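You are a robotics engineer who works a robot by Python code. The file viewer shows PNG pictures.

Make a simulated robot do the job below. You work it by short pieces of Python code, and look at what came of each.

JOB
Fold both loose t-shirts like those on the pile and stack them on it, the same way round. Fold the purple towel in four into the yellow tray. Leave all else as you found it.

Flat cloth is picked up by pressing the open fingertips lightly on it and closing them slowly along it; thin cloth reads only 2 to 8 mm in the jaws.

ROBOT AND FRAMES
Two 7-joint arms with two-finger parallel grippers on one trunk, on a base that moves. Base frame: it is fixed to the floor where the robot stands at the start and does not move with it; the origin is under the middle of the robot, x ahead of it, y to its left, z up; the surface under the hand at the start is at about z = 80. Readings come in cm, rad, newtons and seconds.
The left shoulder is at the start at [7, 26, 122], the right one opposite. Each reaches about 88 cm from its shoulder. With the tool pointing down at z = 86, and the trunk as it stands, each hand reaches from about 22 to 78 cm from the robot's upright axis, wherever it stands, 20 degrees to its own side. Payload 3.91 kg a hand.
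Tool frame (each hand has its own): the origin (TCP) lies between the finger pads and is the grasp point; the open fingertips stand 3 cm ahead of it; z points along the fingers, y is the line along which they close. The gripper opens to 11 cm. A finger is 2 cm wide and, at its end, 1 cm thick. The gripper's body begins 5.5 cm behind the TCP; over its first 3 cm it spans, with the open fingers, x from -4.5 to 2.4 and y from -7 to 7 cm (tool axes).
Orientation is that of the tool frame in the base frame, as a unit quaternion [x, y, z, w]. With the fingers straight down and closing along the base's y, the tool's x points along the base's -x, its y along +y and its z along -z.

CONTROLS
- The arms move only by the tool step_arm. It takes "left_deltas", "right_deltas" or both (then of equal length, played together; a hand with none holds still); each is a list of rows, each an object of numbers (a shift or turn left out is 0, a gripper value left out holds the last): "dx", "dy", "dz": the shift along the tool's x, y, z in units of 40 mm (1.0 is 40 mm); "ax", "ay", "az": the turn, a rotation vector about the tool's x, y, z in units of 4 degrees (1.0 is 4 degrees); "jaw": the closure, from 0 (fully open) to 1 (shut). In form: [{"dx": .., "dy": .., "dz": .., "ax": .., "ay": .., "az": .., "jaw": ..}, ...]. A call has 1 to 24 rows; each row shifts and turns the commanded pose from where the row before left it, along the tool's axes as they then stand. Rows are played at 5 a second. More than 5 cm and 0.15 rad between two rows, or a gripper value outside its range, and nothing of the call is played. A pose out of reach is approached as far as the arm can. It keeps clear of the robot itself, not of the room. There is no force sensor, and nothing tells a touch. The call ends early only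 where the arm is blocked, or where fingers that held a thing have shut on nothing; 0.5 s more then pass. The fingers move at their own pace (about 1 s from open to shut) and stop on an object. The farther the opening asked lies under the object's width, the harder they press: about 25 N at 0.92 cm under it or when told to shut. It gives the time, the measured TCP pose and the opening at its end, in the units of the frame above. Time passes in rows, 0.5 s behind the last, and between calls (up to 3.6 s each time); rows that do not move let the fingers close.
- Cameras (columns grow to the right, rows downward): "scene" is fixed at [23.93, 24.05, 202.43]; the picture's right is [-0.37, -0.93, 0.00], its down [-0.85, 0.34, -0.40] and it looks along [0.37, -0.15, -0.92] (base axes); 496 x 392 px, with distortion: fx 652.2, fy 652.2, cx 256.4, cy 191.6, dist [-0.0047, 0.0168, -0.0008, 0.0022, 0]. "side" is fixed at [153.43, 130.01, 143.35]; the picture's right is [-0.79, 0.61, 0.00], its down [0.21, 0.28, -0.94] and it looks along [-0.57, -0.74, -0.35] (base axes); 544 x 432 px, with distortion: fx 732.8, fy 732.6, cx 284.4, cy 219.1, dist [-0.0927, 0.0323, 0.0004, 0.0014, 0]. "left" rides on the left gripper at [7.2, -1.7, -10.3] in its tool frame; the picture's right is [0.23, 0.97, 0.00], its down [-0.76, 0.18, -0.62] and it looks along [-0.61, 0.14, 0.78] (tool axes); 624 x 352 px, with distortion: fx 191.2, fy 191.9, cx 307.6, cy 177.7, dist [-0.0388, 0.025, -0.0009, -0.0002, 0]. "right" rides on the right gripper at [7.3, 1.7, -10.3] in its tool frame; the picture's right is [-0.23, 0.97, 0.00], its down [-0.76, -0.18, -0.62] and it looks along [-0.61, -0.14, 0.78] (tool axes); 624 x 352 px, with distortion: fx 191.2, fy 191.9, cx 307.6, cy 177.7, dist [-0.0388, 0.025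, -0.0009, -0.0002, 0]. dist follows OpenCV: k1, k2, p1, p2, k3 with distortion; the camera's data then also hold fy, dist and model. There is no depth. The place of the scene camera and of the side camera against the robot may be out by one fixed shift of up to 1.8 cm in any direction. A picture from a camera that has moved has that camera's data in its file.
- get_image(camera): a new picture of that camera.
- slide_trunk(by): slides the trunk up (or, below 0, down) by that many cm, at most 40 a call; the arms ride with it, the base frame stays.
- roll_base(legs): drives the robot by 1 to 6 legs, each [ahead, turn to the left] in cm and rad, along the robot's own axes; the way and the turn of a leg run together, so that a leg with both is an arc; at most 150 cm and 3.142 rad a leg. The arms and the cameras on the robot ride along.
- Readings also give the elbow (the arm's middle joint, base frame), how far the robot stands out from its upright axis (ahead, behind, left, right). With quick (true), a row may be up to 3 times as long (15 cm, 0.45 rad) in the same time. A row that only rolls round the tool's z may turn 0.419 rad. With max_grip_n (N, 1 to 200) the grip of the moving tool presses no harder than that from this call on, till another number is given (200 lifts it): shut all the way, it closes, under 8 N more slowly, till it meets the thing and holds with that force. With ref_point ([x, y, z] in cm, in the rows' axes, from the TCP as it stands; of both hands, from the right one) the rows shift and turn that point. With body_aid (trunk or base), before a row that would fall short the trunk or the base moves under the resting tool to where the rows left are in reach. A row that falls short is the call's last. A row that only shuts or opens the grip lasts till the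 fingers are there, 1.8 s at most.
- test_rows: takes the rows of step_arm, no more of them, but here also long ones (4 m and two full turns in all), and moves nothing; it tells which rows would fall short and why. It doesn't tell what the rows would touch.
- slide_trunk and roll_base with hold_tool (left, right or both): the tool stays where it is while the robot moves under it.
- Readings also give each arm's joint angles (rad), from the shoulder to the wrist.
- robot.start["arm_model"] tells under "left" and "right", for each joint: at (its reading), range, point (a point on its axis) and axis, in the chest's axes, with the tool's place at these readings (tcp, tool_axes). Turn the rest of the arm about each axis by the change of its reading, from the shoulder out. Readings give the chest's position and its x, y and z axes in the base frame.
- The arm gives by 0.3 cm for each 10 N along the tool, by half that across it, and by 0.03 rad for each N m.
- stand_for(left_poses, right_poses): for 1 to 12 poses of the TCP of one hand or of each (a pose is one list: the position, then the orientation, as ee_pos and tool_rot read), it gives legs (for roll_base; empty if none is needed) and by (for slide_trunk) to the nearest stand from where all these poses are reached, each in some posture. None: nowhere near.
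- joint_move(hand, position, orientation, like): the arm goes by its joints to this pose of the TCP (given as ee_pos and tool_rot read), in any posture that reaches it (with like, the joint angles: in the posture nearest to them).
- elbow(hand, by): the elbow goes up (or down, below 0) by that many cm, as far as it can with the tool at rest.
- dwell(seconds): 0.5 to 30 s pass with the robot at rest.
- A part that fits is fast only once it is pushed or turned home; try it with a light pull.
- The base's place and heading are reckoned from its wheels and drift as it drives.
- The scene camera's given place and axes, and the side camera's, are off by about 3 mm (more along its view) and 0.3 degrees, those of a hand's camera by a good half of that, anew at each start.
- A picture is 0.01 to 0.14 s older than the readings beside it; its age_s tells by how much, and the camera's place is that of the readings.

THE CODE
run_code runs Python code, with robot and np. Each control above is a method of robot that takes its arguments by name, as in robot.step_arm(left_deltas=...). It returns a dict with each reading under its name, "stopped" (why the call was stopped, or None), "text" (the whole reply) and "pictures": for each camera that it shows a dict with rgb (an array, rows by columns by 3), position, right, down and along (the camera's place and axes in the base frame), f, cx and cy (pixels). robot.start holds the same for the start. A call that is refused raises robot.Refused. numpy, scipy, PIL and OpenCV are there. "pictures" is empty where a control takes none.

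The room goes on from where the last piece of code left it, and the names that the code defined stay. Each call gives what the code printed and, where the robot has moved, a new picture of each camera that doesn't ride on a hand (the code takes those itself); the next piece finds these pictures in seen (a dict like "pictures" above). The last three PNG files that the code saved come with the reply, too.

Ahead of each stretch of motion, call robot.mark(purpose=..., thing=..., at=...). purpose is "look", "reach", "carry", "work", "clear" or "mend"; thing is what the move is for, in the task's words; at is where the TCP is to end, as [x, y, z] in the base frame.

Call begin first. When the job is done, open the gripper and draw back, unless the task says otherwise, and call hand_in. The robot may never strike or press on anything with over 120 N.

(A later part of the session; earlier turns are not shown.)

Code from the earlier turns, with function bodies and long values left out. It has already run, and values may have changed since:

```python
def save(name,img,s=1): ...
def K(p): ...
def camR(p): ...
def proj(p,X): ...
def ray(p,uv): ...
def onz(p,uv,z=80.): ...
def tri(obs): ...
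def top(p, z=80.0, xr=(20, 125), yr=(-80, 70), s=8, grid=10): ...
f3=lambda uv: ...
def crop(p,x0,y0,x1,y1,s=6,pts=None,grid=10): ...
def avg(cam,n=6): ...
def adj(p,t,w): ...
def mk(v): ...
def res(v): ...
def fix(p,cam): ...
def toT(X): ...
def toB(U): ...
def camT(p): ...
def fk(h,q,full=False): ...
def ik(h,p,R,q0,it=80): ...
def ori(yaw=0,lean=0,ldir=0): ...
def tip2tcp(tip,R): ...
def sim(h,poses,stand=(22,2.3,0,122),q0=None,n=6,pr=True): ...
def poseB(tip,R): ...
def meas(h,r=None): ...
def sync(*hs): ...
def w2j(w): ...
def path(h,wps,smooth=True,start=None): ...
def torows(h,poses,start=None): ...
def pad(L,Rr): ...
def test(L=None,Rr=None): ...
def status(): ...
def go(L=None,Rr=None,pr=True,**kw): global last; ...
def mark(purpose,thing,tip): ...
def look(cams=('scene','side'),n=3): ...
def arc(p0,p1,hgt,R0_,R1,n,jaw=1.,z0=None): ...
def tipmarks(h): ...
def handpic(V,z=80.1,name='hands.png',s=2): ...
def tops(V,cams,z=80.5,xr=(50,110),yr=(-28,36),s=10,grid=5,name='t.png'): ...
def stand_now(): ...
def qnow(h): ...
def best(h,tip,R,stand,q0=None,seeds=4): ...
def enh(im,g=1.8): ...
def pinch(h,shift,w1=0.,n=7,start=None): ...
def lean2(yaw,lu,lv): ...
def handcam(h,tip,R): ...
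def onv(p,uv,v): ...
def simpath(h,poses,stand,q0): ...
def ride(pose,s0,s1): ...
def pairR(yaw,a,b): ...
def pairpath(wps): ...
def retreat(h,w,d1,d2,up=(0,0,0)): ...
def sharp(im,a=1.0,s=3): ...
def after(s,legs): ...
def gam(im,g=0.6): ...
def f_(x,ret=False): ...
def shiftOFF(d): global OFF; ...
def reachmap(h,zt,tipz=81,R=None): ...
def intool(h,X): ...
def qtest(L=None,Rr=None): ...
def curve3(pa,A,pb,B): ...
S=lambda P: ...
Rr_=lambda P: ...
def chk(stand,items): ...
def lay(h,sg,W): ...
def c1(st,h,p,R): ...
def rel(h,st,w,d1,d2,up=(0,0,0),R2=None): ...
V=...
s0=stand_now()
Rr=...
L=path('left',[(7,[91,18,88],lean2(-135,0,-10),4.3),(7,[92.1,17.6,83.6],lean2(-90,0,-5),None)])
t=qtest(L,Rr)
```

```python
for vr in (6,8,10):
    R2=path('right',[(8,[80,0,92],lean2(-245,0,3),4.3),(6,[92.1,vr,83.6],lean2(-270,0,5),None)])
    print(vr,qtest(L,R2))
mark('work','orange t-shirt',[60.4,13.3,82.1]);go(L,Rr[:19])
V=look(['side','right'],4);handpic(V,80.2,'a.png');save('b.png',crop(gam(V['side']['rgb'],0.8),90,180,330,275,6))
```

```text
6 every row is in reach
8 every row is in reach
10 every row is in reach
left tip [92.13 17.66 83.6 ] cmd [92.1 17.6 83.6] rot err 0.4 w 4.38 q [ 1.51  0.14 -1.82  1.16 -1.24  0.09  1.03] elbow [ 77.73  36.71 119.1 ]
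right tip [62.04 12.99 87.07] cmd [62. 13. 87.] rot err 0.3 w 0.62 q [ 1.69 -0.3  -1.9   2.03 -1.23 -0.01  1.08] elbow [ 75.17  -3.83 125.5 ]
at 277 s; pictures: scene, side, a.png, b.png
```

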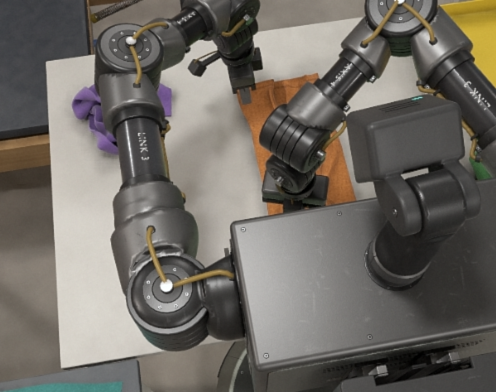

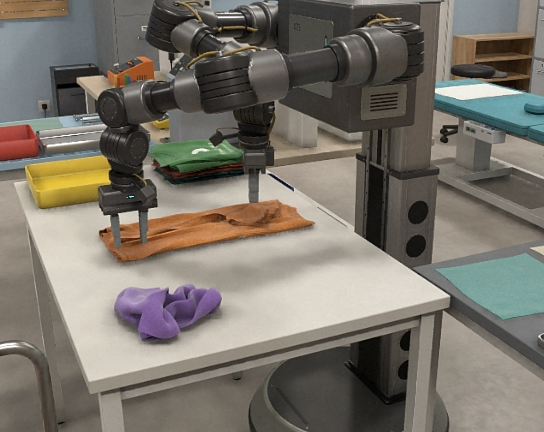

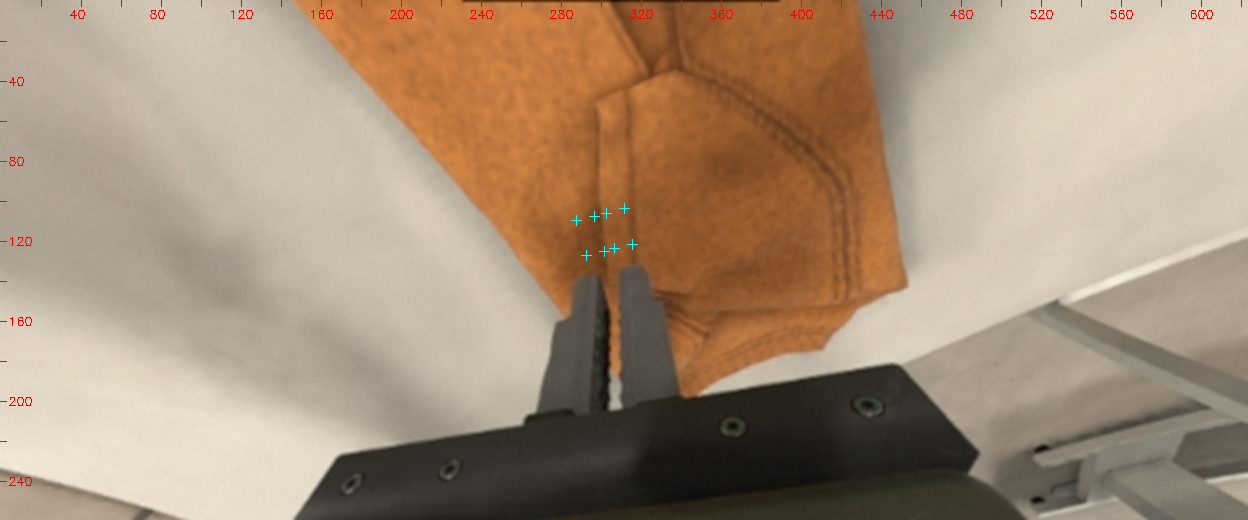

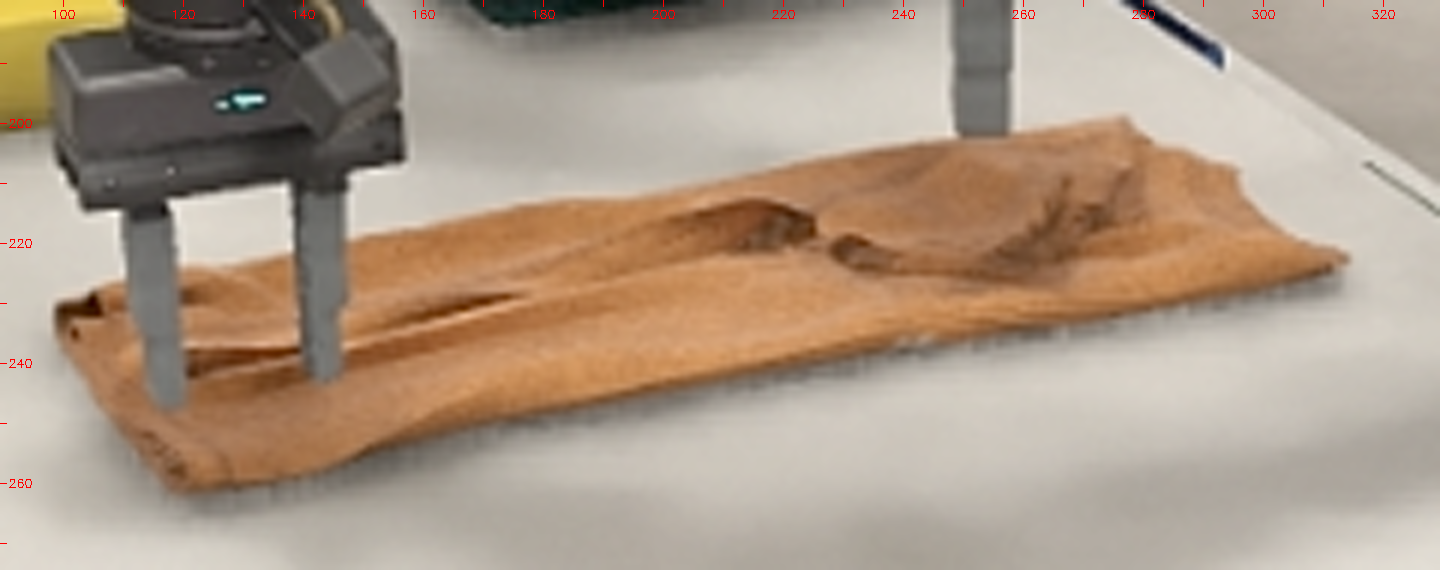

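```python
Rr=path('right',[(6,[78,3,90],lean2(-243,0,5),4.3),(6,[92.1,4.3,83.6],lean2(-270,0,7),None)])
L=path('left',[(6,[92.1,17.5,83.6],lean2(-90,0,-7),None)])
t=qtest(L,Rr);print(t)
if 'every row is in reach' in t:
    mark('reach','orange t-shirt',[92.1,4.3,80.3]);go(L,Rr)
    V=look(['scene','side','left','right'],4);handpic(V,80.6,'a.png')
    save('b.png',V['scene']['rgb'],2)
    tops(V,['left','right'],z=80.8,xr=(80,100),yr=(-4,24),s=25,grid=2,name='c.png')
```

```text
every row is in reach
left tip [92.13 17.53 83.66] cmd [92.1 17.5 83.6] rot err 0.2 w 4.38 q [ 1.5   0.17 -1.8   1.18 -1.22  0.09  1.03] elbow [ 77.64  37.61 118.9 ]
right tip [92.16  4.31 83.62] cmd [92.1  4.3 83.6] rot err 0.2 w 4.32 q [ 1.56  0.05 -1.96  1.14 -1.1   0.21  1.14] elbow [ 77.86 -16.85 120.8 ]
at 280 s; pictures: scene, side, a.png, b.png, c.png
```

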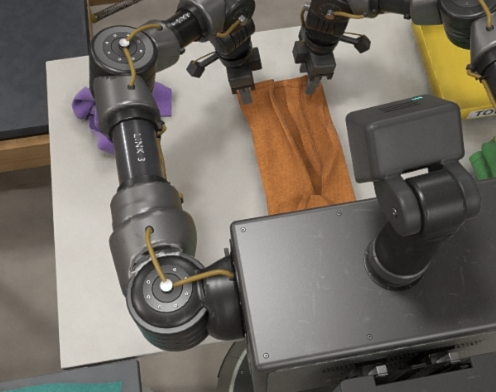

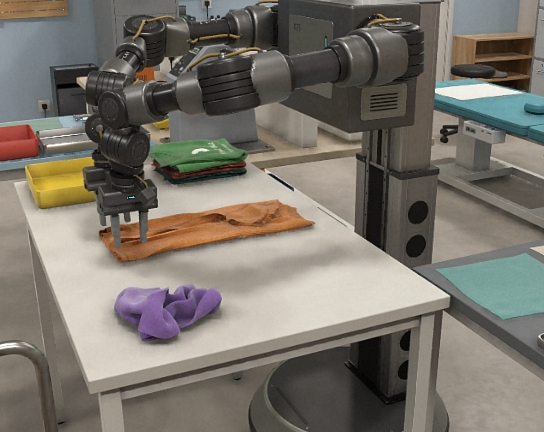

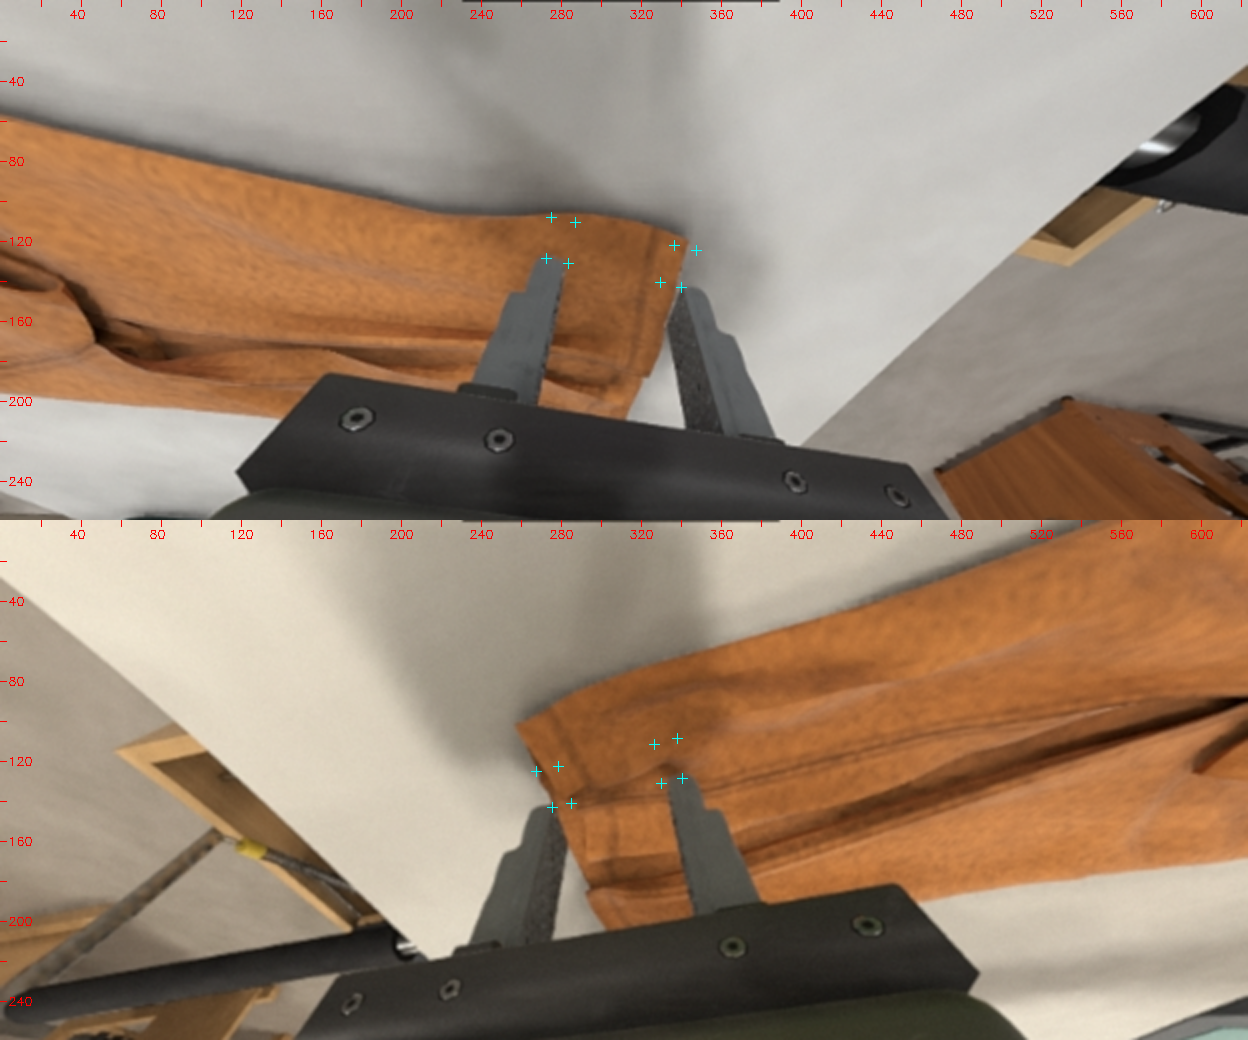

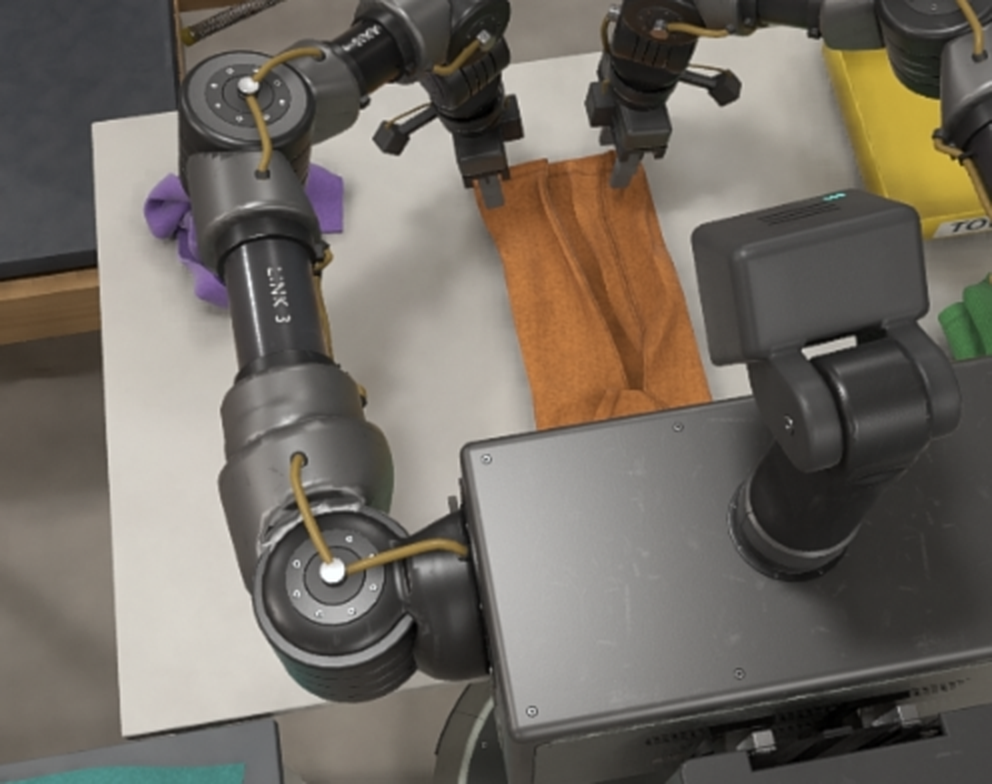

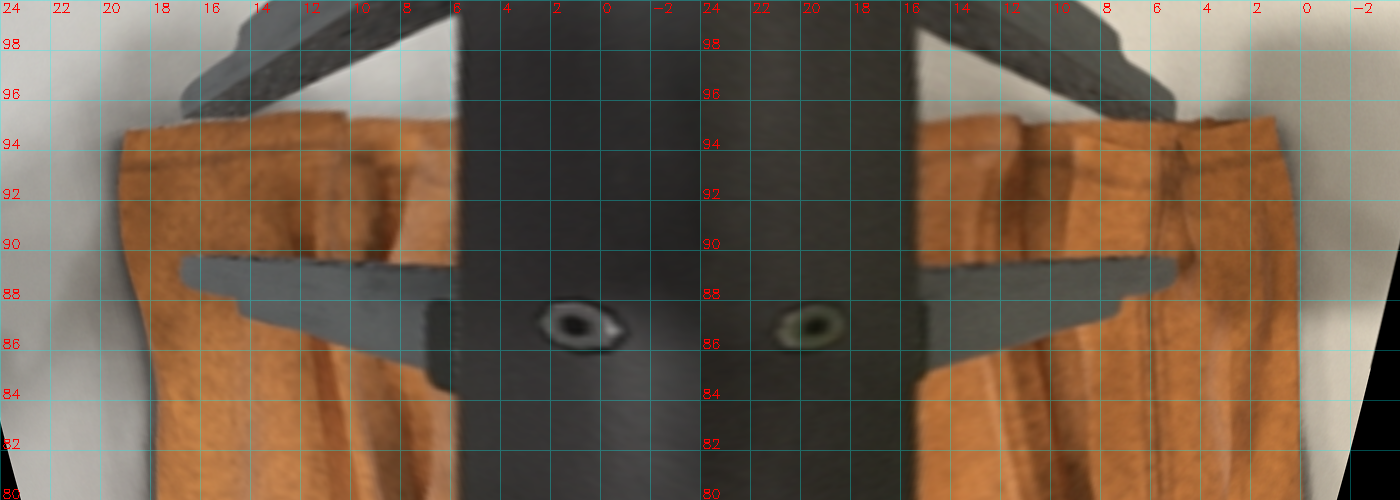

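```python
L=path('left',[(4,[91.5,16.7,81.0],lean2(-90,0,-4),4.4),(3,[91.5,16.7,80.2],None,None)])
L+=pinch('left',(-2.0,0),start=L[-1],n=8)
Rr=path('right',[(4,[91.5,4.5,81.0],lean2(-270,0,4),4.4),(3,[91.5,4.5,80.2],None,None)])
Rr+=pinch('right',(-2.0,0),start=Rr[-1],n=8)
t=qtest(L,Rr);print(t)
if 'every row is in reach' in t:
    go(L,Rr)
    V=look(['side','left','right'],3);handpic(V,80.6,'a.png');save('b.png',crop(gam(V['side']['rgb'],0.8),90,180,330,275,6))
```

```text
every row is in reach
left tip [89.58 16.72 80.59] cmd [89.5 16.7 80.2] rot err 0.5 w 0.84 q [ 1.45  0.14 -1.82  1.24 -1.22 -0.01  1.11] elbow [ 77.52  36.77 116.9 ]
right tip [89.62  4.55 80.59] cmd [89.5  4.5 80.2] rot err 0.3 w 0.5 q [ 1.51  0.04 -1.97  1.2  -1.11  0.11  1.2 ] elbow [ 77.78 -16.46 118.8 ]
at 284 s; pictures: scene, side, a.png, b.png
```

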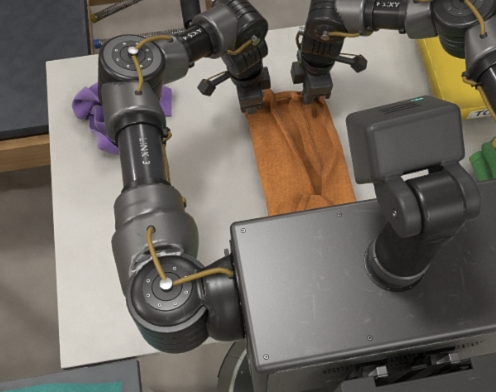

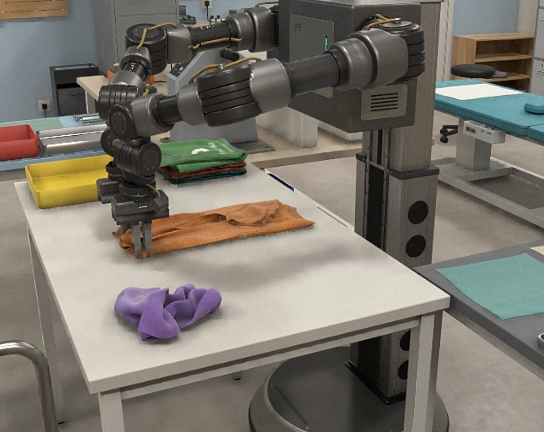

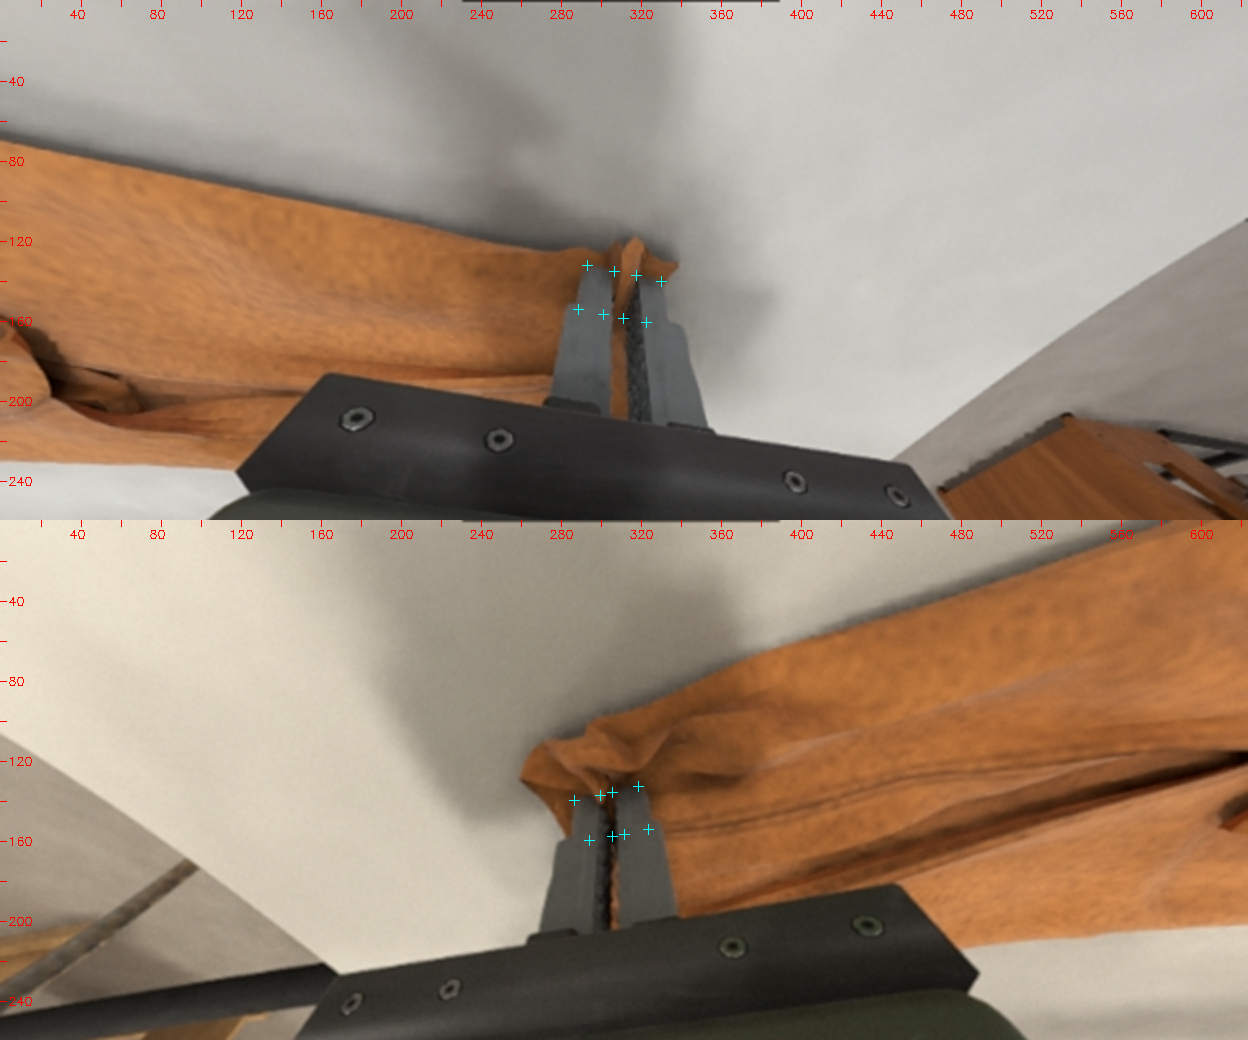

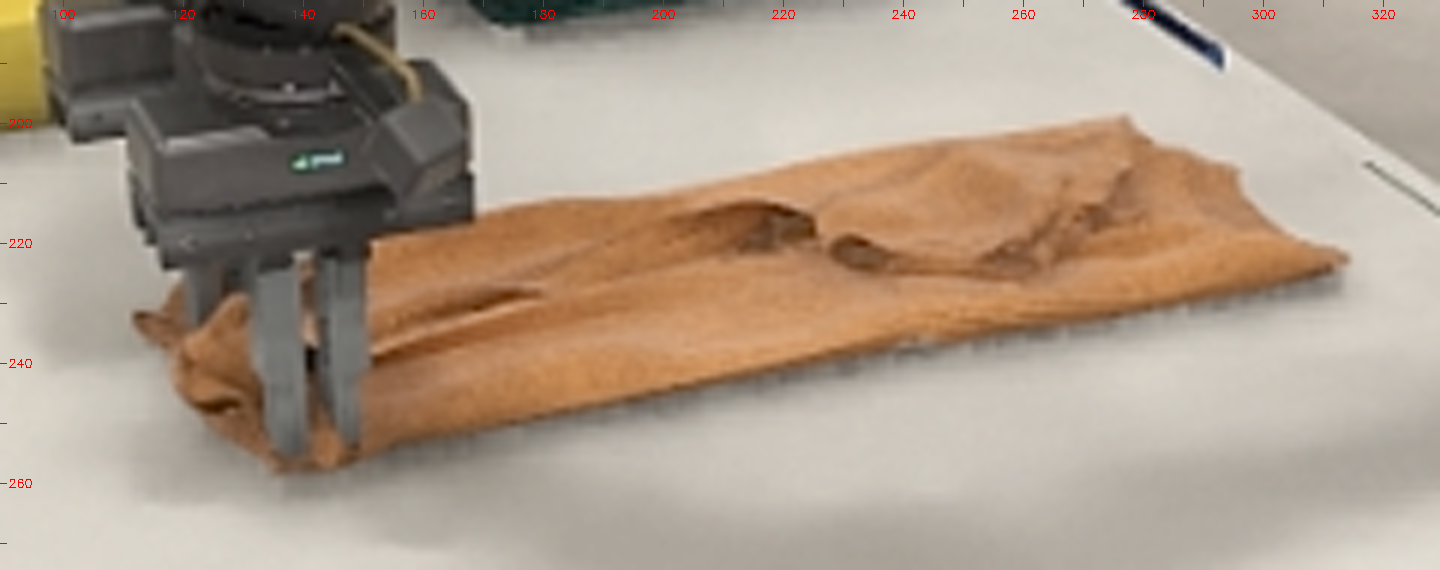

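```python
W=[(3,89.1,0,83.5,2),(3,87,-0.1,88,7),(4,80.5,-0.35,92.7,14)]
L=path('left',[(n,[u,16.7+dv,z],lean2(-90,lu,-4),None) for n,u,dv,z,lu in W]);Rr=path('right',[(n,[u,4.5+dv,z],lean2(-270,lu,4),None) for n,u,dv,z,lu in W])
t=qtest(L,Rr);print(t)
s1=after(stand_now(),[[-16,0]]);print([c1(s1,'left',(57,15.4,83.3),lean2(-90,lu,-4)) for lu in (25,35,45)],[c1(s1,'right',(57,3.2,83.3),lean2(-270,lu,4)) for lu in (25,35,45)])
if 'every row is in reach' in t:
    mark('work','orange t-shirt',[57,15.4,83.3]);go(L,Rr)
    V=look(['side','left','right'],3);handpic(V,80.6,'a.png');save('b.png',crop(gam(V['side']['rgb'],0.8),110,130,330,275,6))
```

```text
every row is in reach
[0.0, 0.0, 3.3] [0.0, 0.0, 3.5]
left tip [80.5  16.43 92.75] cmd [80.5  16.35 92.7 ] rot err 0.3 w 0.8 q [ 1.79  0.21 -1.89  2.05 -1.23 -0.19  1.81] elbow [ 76.93  39.5  129.3 ]
right tip [80.52  4.12 92.7 ] cmd [80.5   4.15 92.7 ] rot err 0.2 w 0.48 q [ 1.8   0.14 -1.9   2.   -1.2  -0.17  1.83] elbow [ 77.14 -20.18 129.7 ]
at 286 s; pictures: scene, side, a.png, b.png
```

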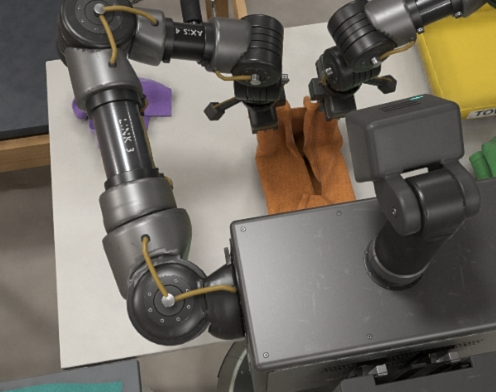

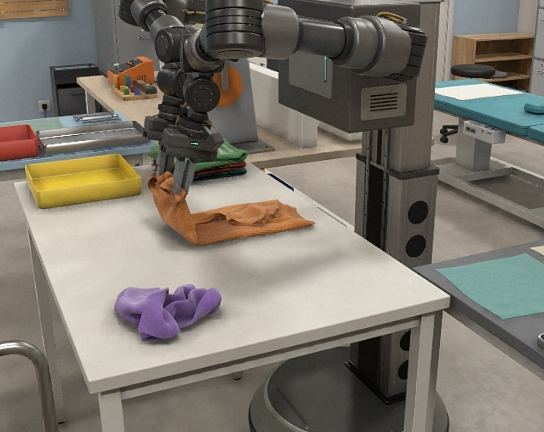

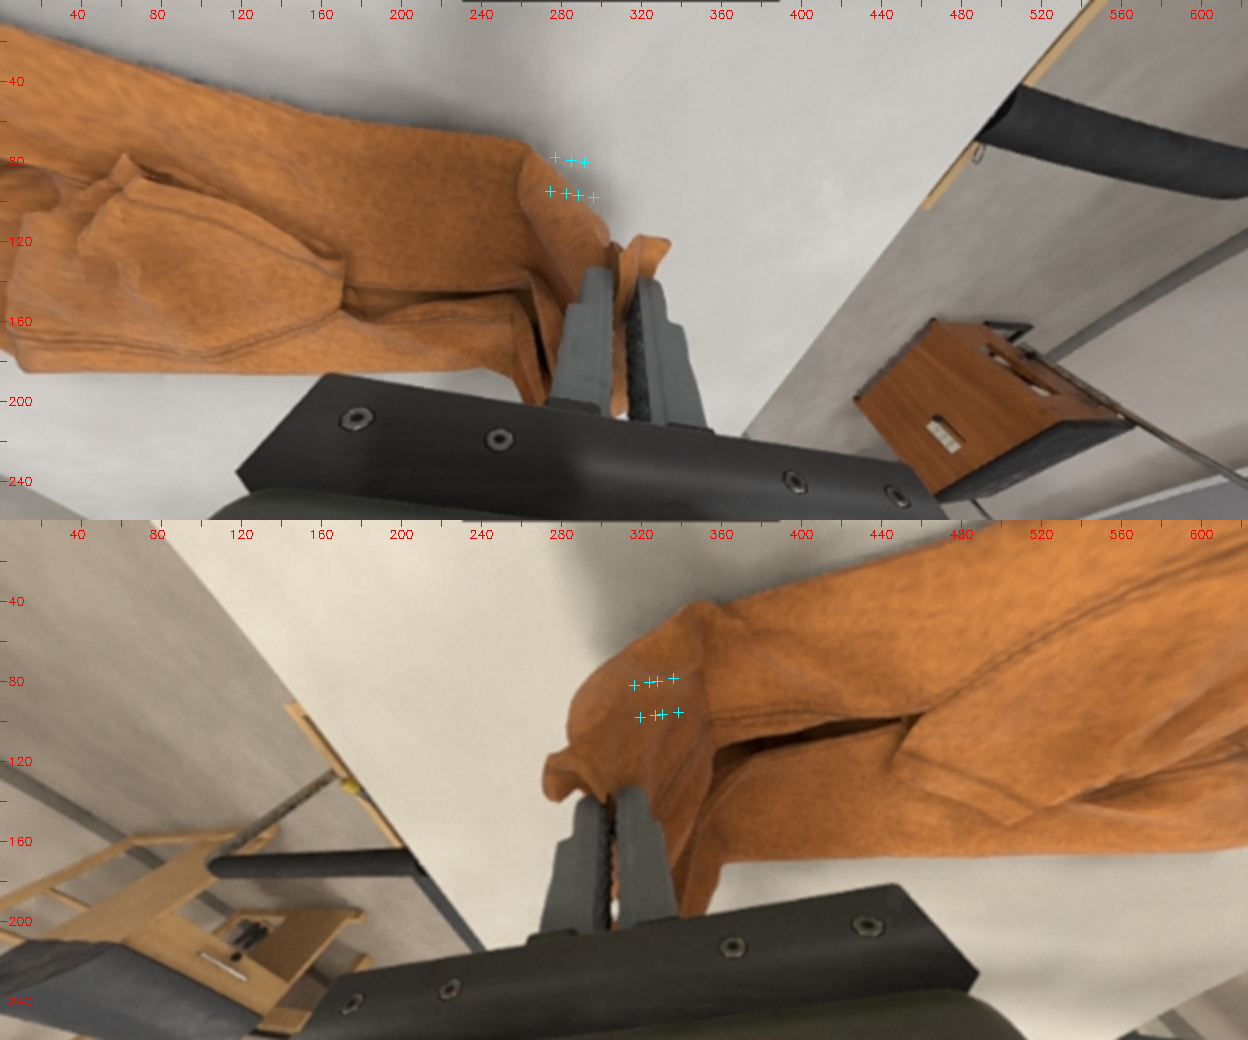

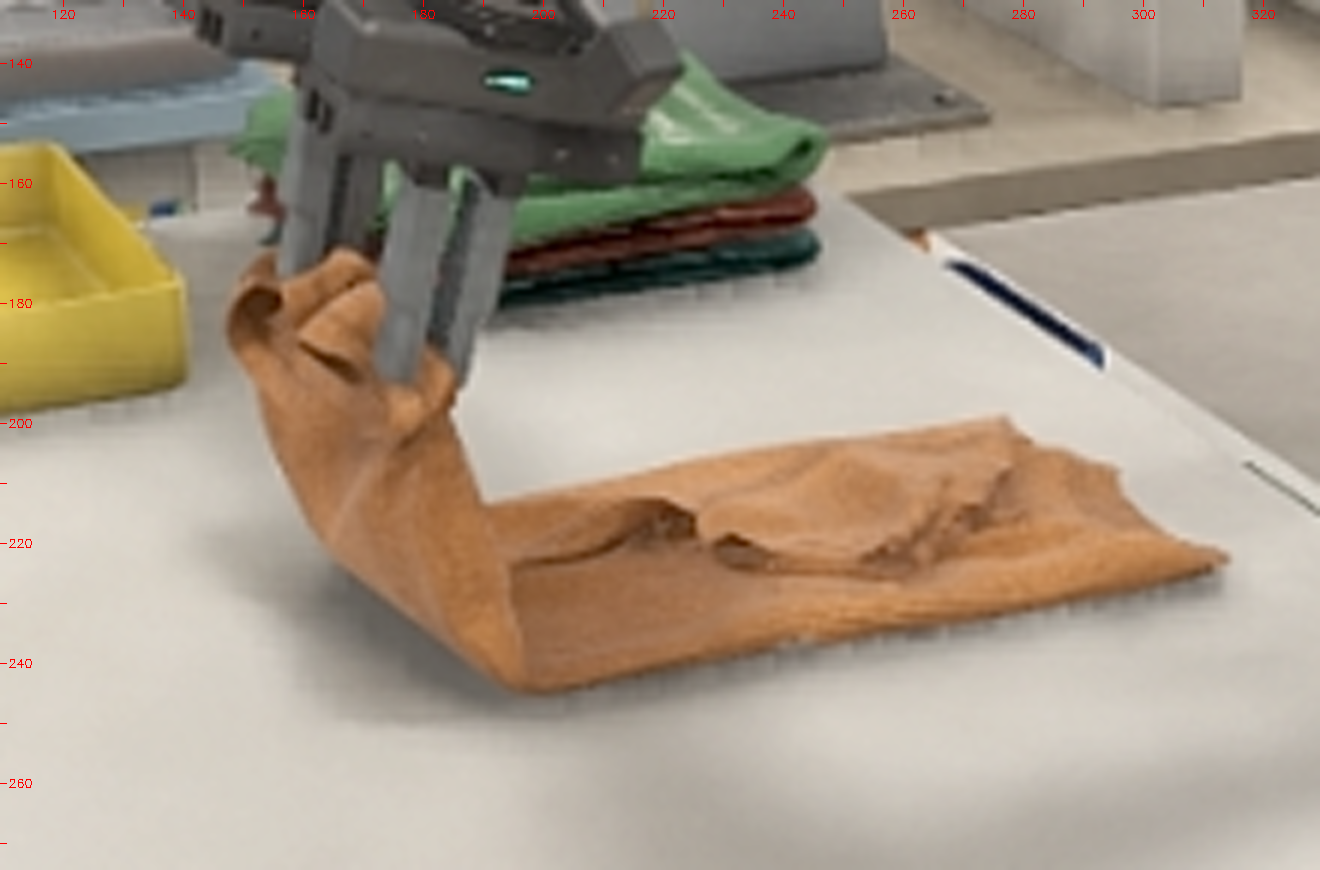

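```python
last=robot.roll_base(legs=[[-15,0]]);print(last['stopped']);sync();status();print(np.round(stand_now(),1))
W=[(4,60.5,-1.1,88.8,26),(5,57,-1.3,83.6,35)]
L=path('left',[(n,[u,16.7+dv,z],lean2(-90,lu,-4),None) for n,u,dv,z,lu in W]);Rr=path('right',[(n,[u,4.5+dv,z],lean2(-270,lu,4),None) for n,u,dv,z,lu in W])
t=qtest(L,Rr);print(t)
V=look(['scene','side','left','right'],3);handpic(V,80.6,'a.png');save('b.png',crop(gam(V['side']['rgb'],0.8),130,130,350,275,6))
tops(V,['side','left','right'],z=80.8,xr=(42,85),yr=(-10,26),s=14,name='c.png')
```

```text
None
left tip [65.83 16.43 92.8 ] cmd [65.83 16.43 92.8 ] rot err 0.0 w 0.8 q [ 1.78  0.21 -1.89  2.05 -1.22 -0.19  1.81] elbow [ 62.3   39.54 129.3 ]
right tip [65.85  4.13 92.81] cmd [65.85  4.13 92.81] rot err 0.0 w 0.48 q [ 1.8   0.14 -1.9   2.   -1.2  -0.17  1.83] elbow [ 62.51 -20.14 129.7 ]
[ 17.7   9.    0.  122.2]
left hand would fall short: row 4, 5, 6, 7, 8 (row 4: the arm would meet the other arm; short by 0.6 cm and 0.017 rad; another posture of the arm reaches the last pose; w
at 288 s; pictures: scene, side, a.png, b.png, c.png
```

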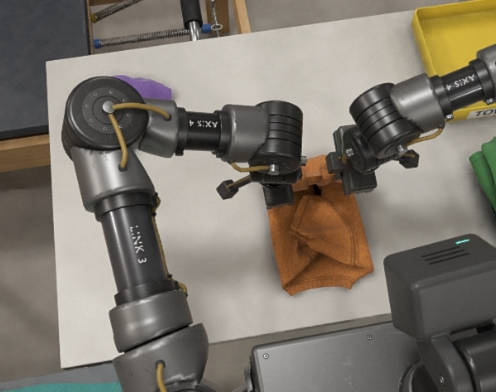

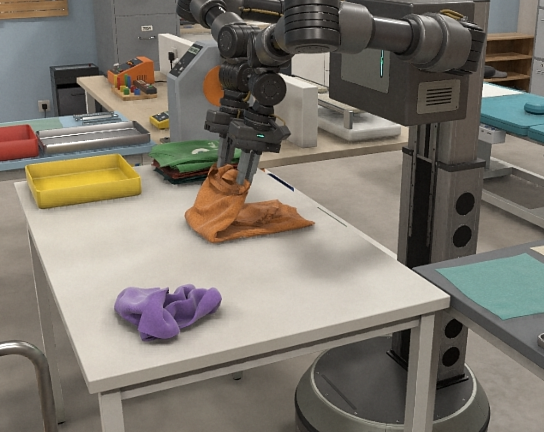

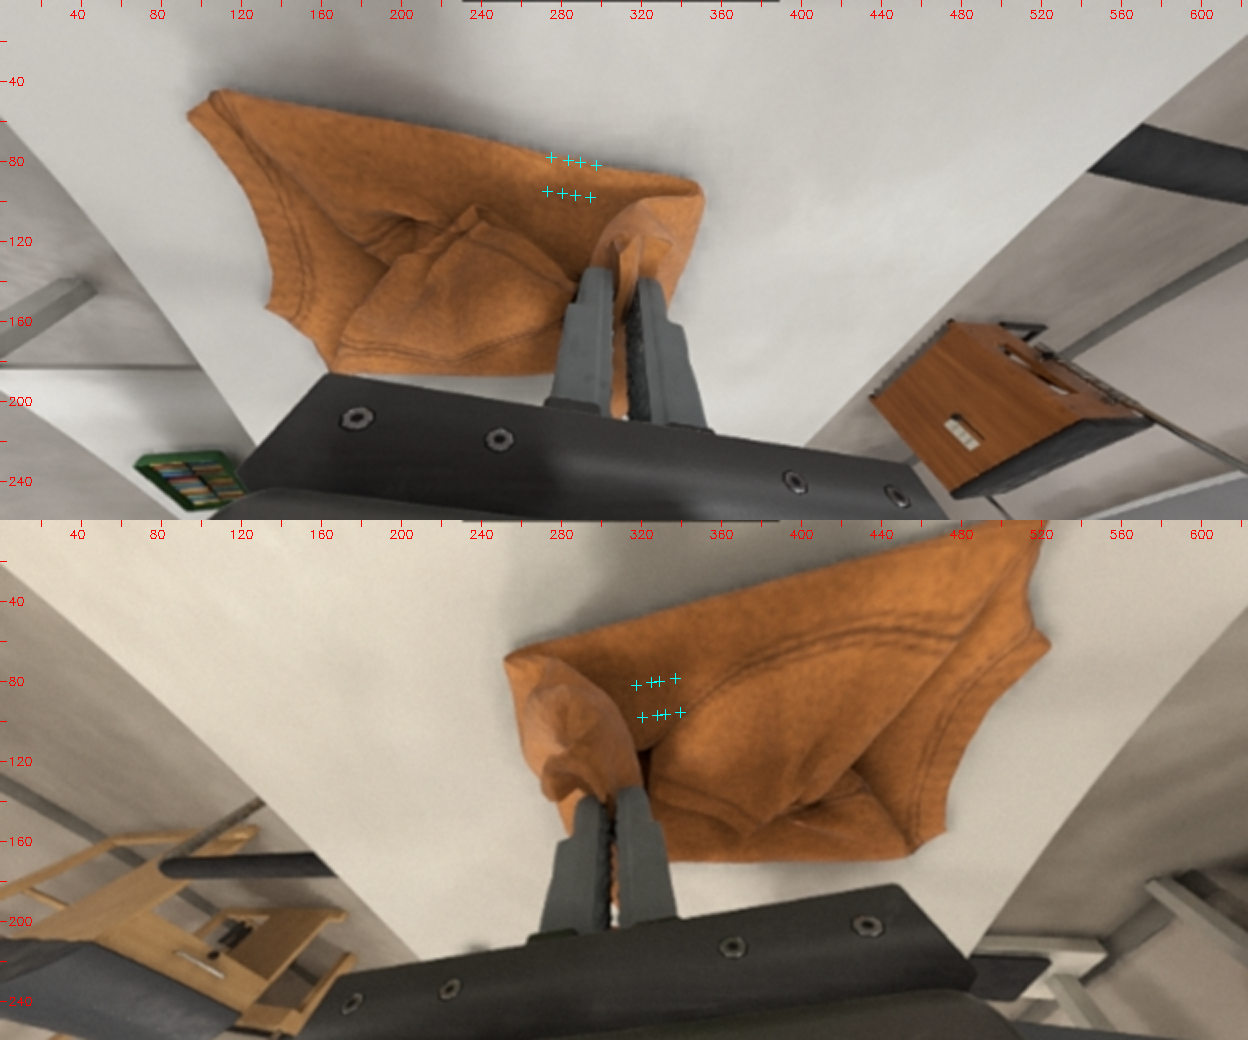

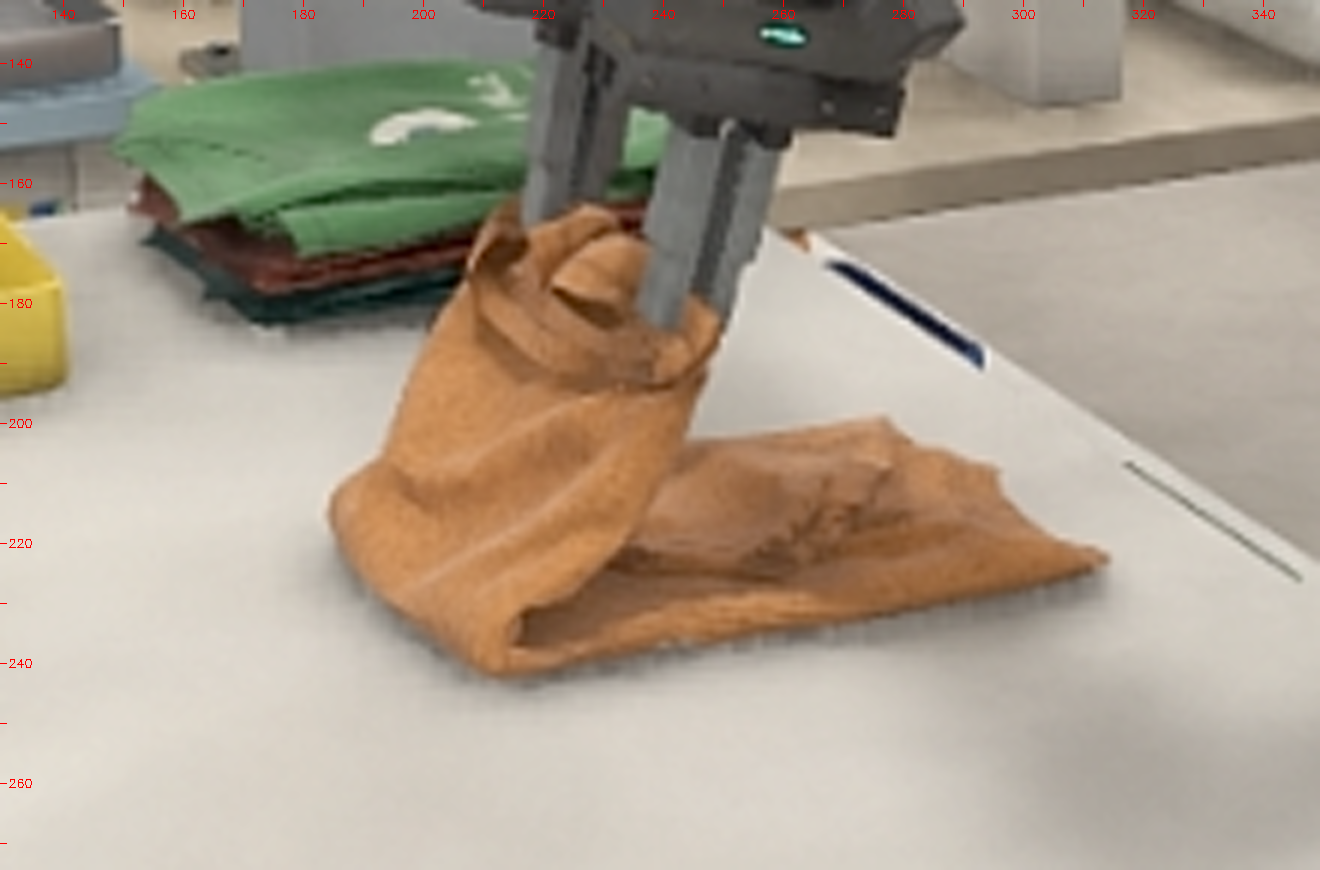

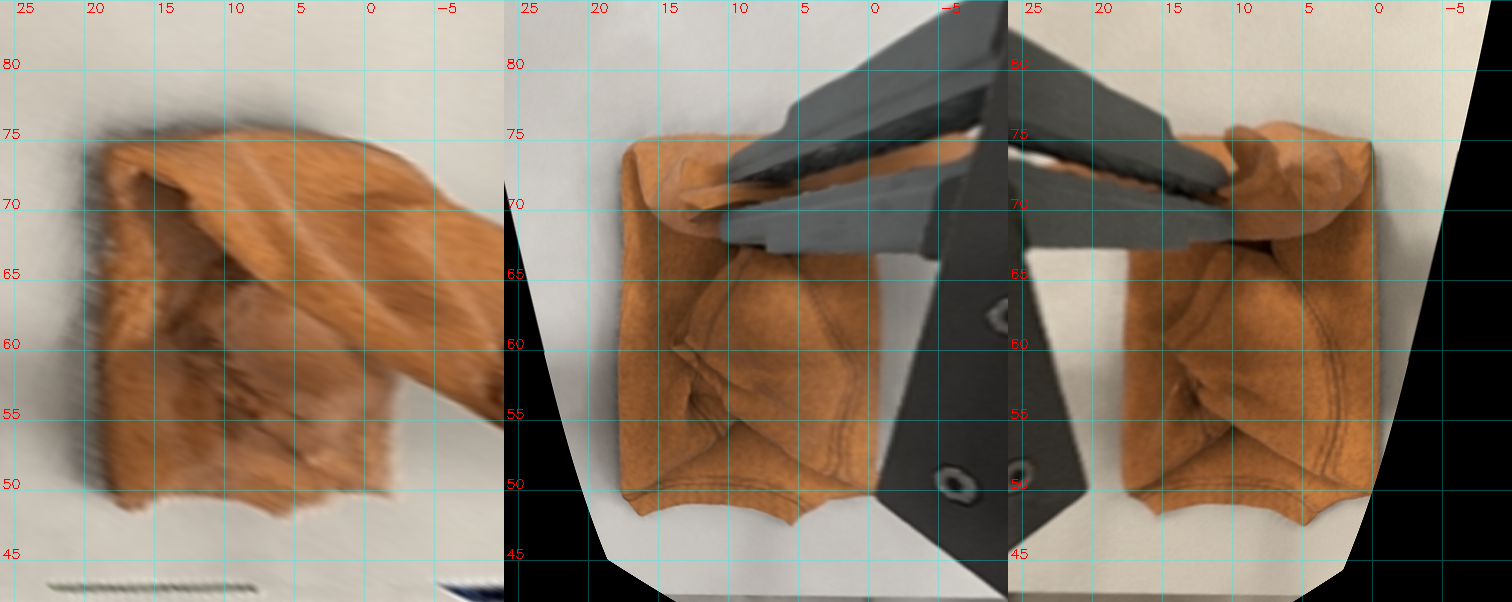

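```python
def hemdown(lv,lue):
    W=[(4,60.5,-1.0,88.8,14+(lue-14)*0.55),(5,57,-1.2,83.6,lue)]
    return path('left',[(n,[u,16.7+dv,z],lean2(-90,lu,-lv),None) for n,u,dv,z,lu in W]),path('right',[(n,[u,4.5+dv,z],lean2(-270,lu,lv),None) for n,u,dv,z,lu in W])
test(*hemdown(4,35))
for lv,lue in ((8,35),(10,35),(8,28),(12,32)):
    print(lv,lue);print(qtest(*hemdown(lv,lue)))
```

```text
left rows 9 max step [2.12 0.05]
right rows 9 max step [2.13 0.05]
left hand would fall short: row 4, 5, 6, 7, 8 (row 4: the arm would meet the other arm; short by 0.5 cm and 0.017 rad; another posture of the arm reaches the last pose; with body_aid the robot looks for a place from which the rows are in reach)
8 35
left hand would fall short: row 7, 8 (row 7: the arm would meet the other arm; short by 1.5 cm and 0.035 rad; another posture of the arm reaches the last pose; with body_
10 35
left hand would fall short: row 7, 8, 9 (row 7: the arm would meet the other arm; short by 0.4 cm and 0.0 rad; another posture of the arm reaches the last pose; with body
8 28
left hand would fall short: row 9 (row 9: the arm would meet the other arm; short by 0.7 cm and 0.017 rad; another posture of the arm reaches the last pose; with body_aid
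12 32
every row is in reach
at 288 s; pictures: scene, side
```

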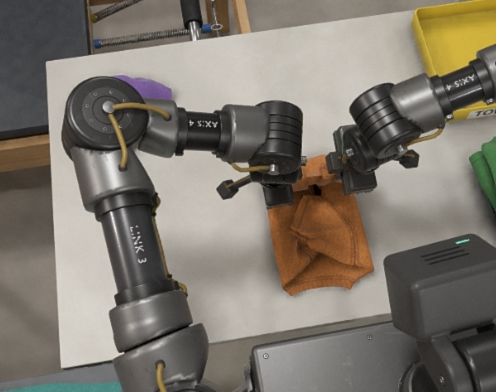

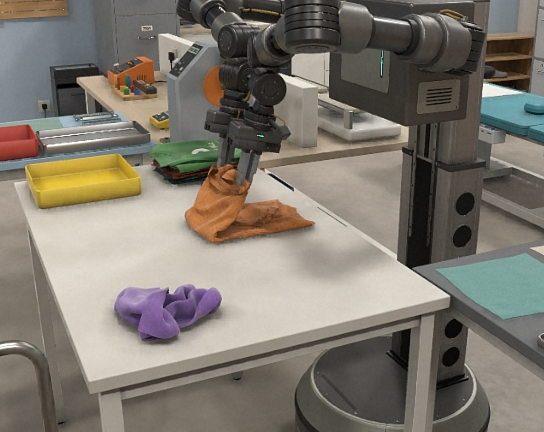

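```python
go(*hemdown(12,32))
V=look(['scene','side','left','right'],3);handpic(V,80.6,'a.png');save('b.png',crop(gam(V['side']['rgb'],0.8),150,150,350,275,6))
tops(V,['side','left','right'],z=81.3,xr=(42,85),yr=(-10,26),s=14,name='c.png')
```

```text
left tip [57.04 15.47 83.59] cmd [57.  15.5 83.6] rot err 0.2 w 0.76 q [ 1.68 -0.29 -2.45  2.36 -1.24 -1.    2.72] elbow [ 61.11  21.69 123.9 ]
right tip [57.06  3.34 83.59] cmd [57.   3.3 83.6] rot err 0.2 w 0.48 q [ 1.65 -0.27 -2.39  2.34 -1.32 -0.97  2.72] elbow [ 61.33  -5.57 122.9 ]
at 294 s; pictures: scene, side, a.png, b.png, c.png
```

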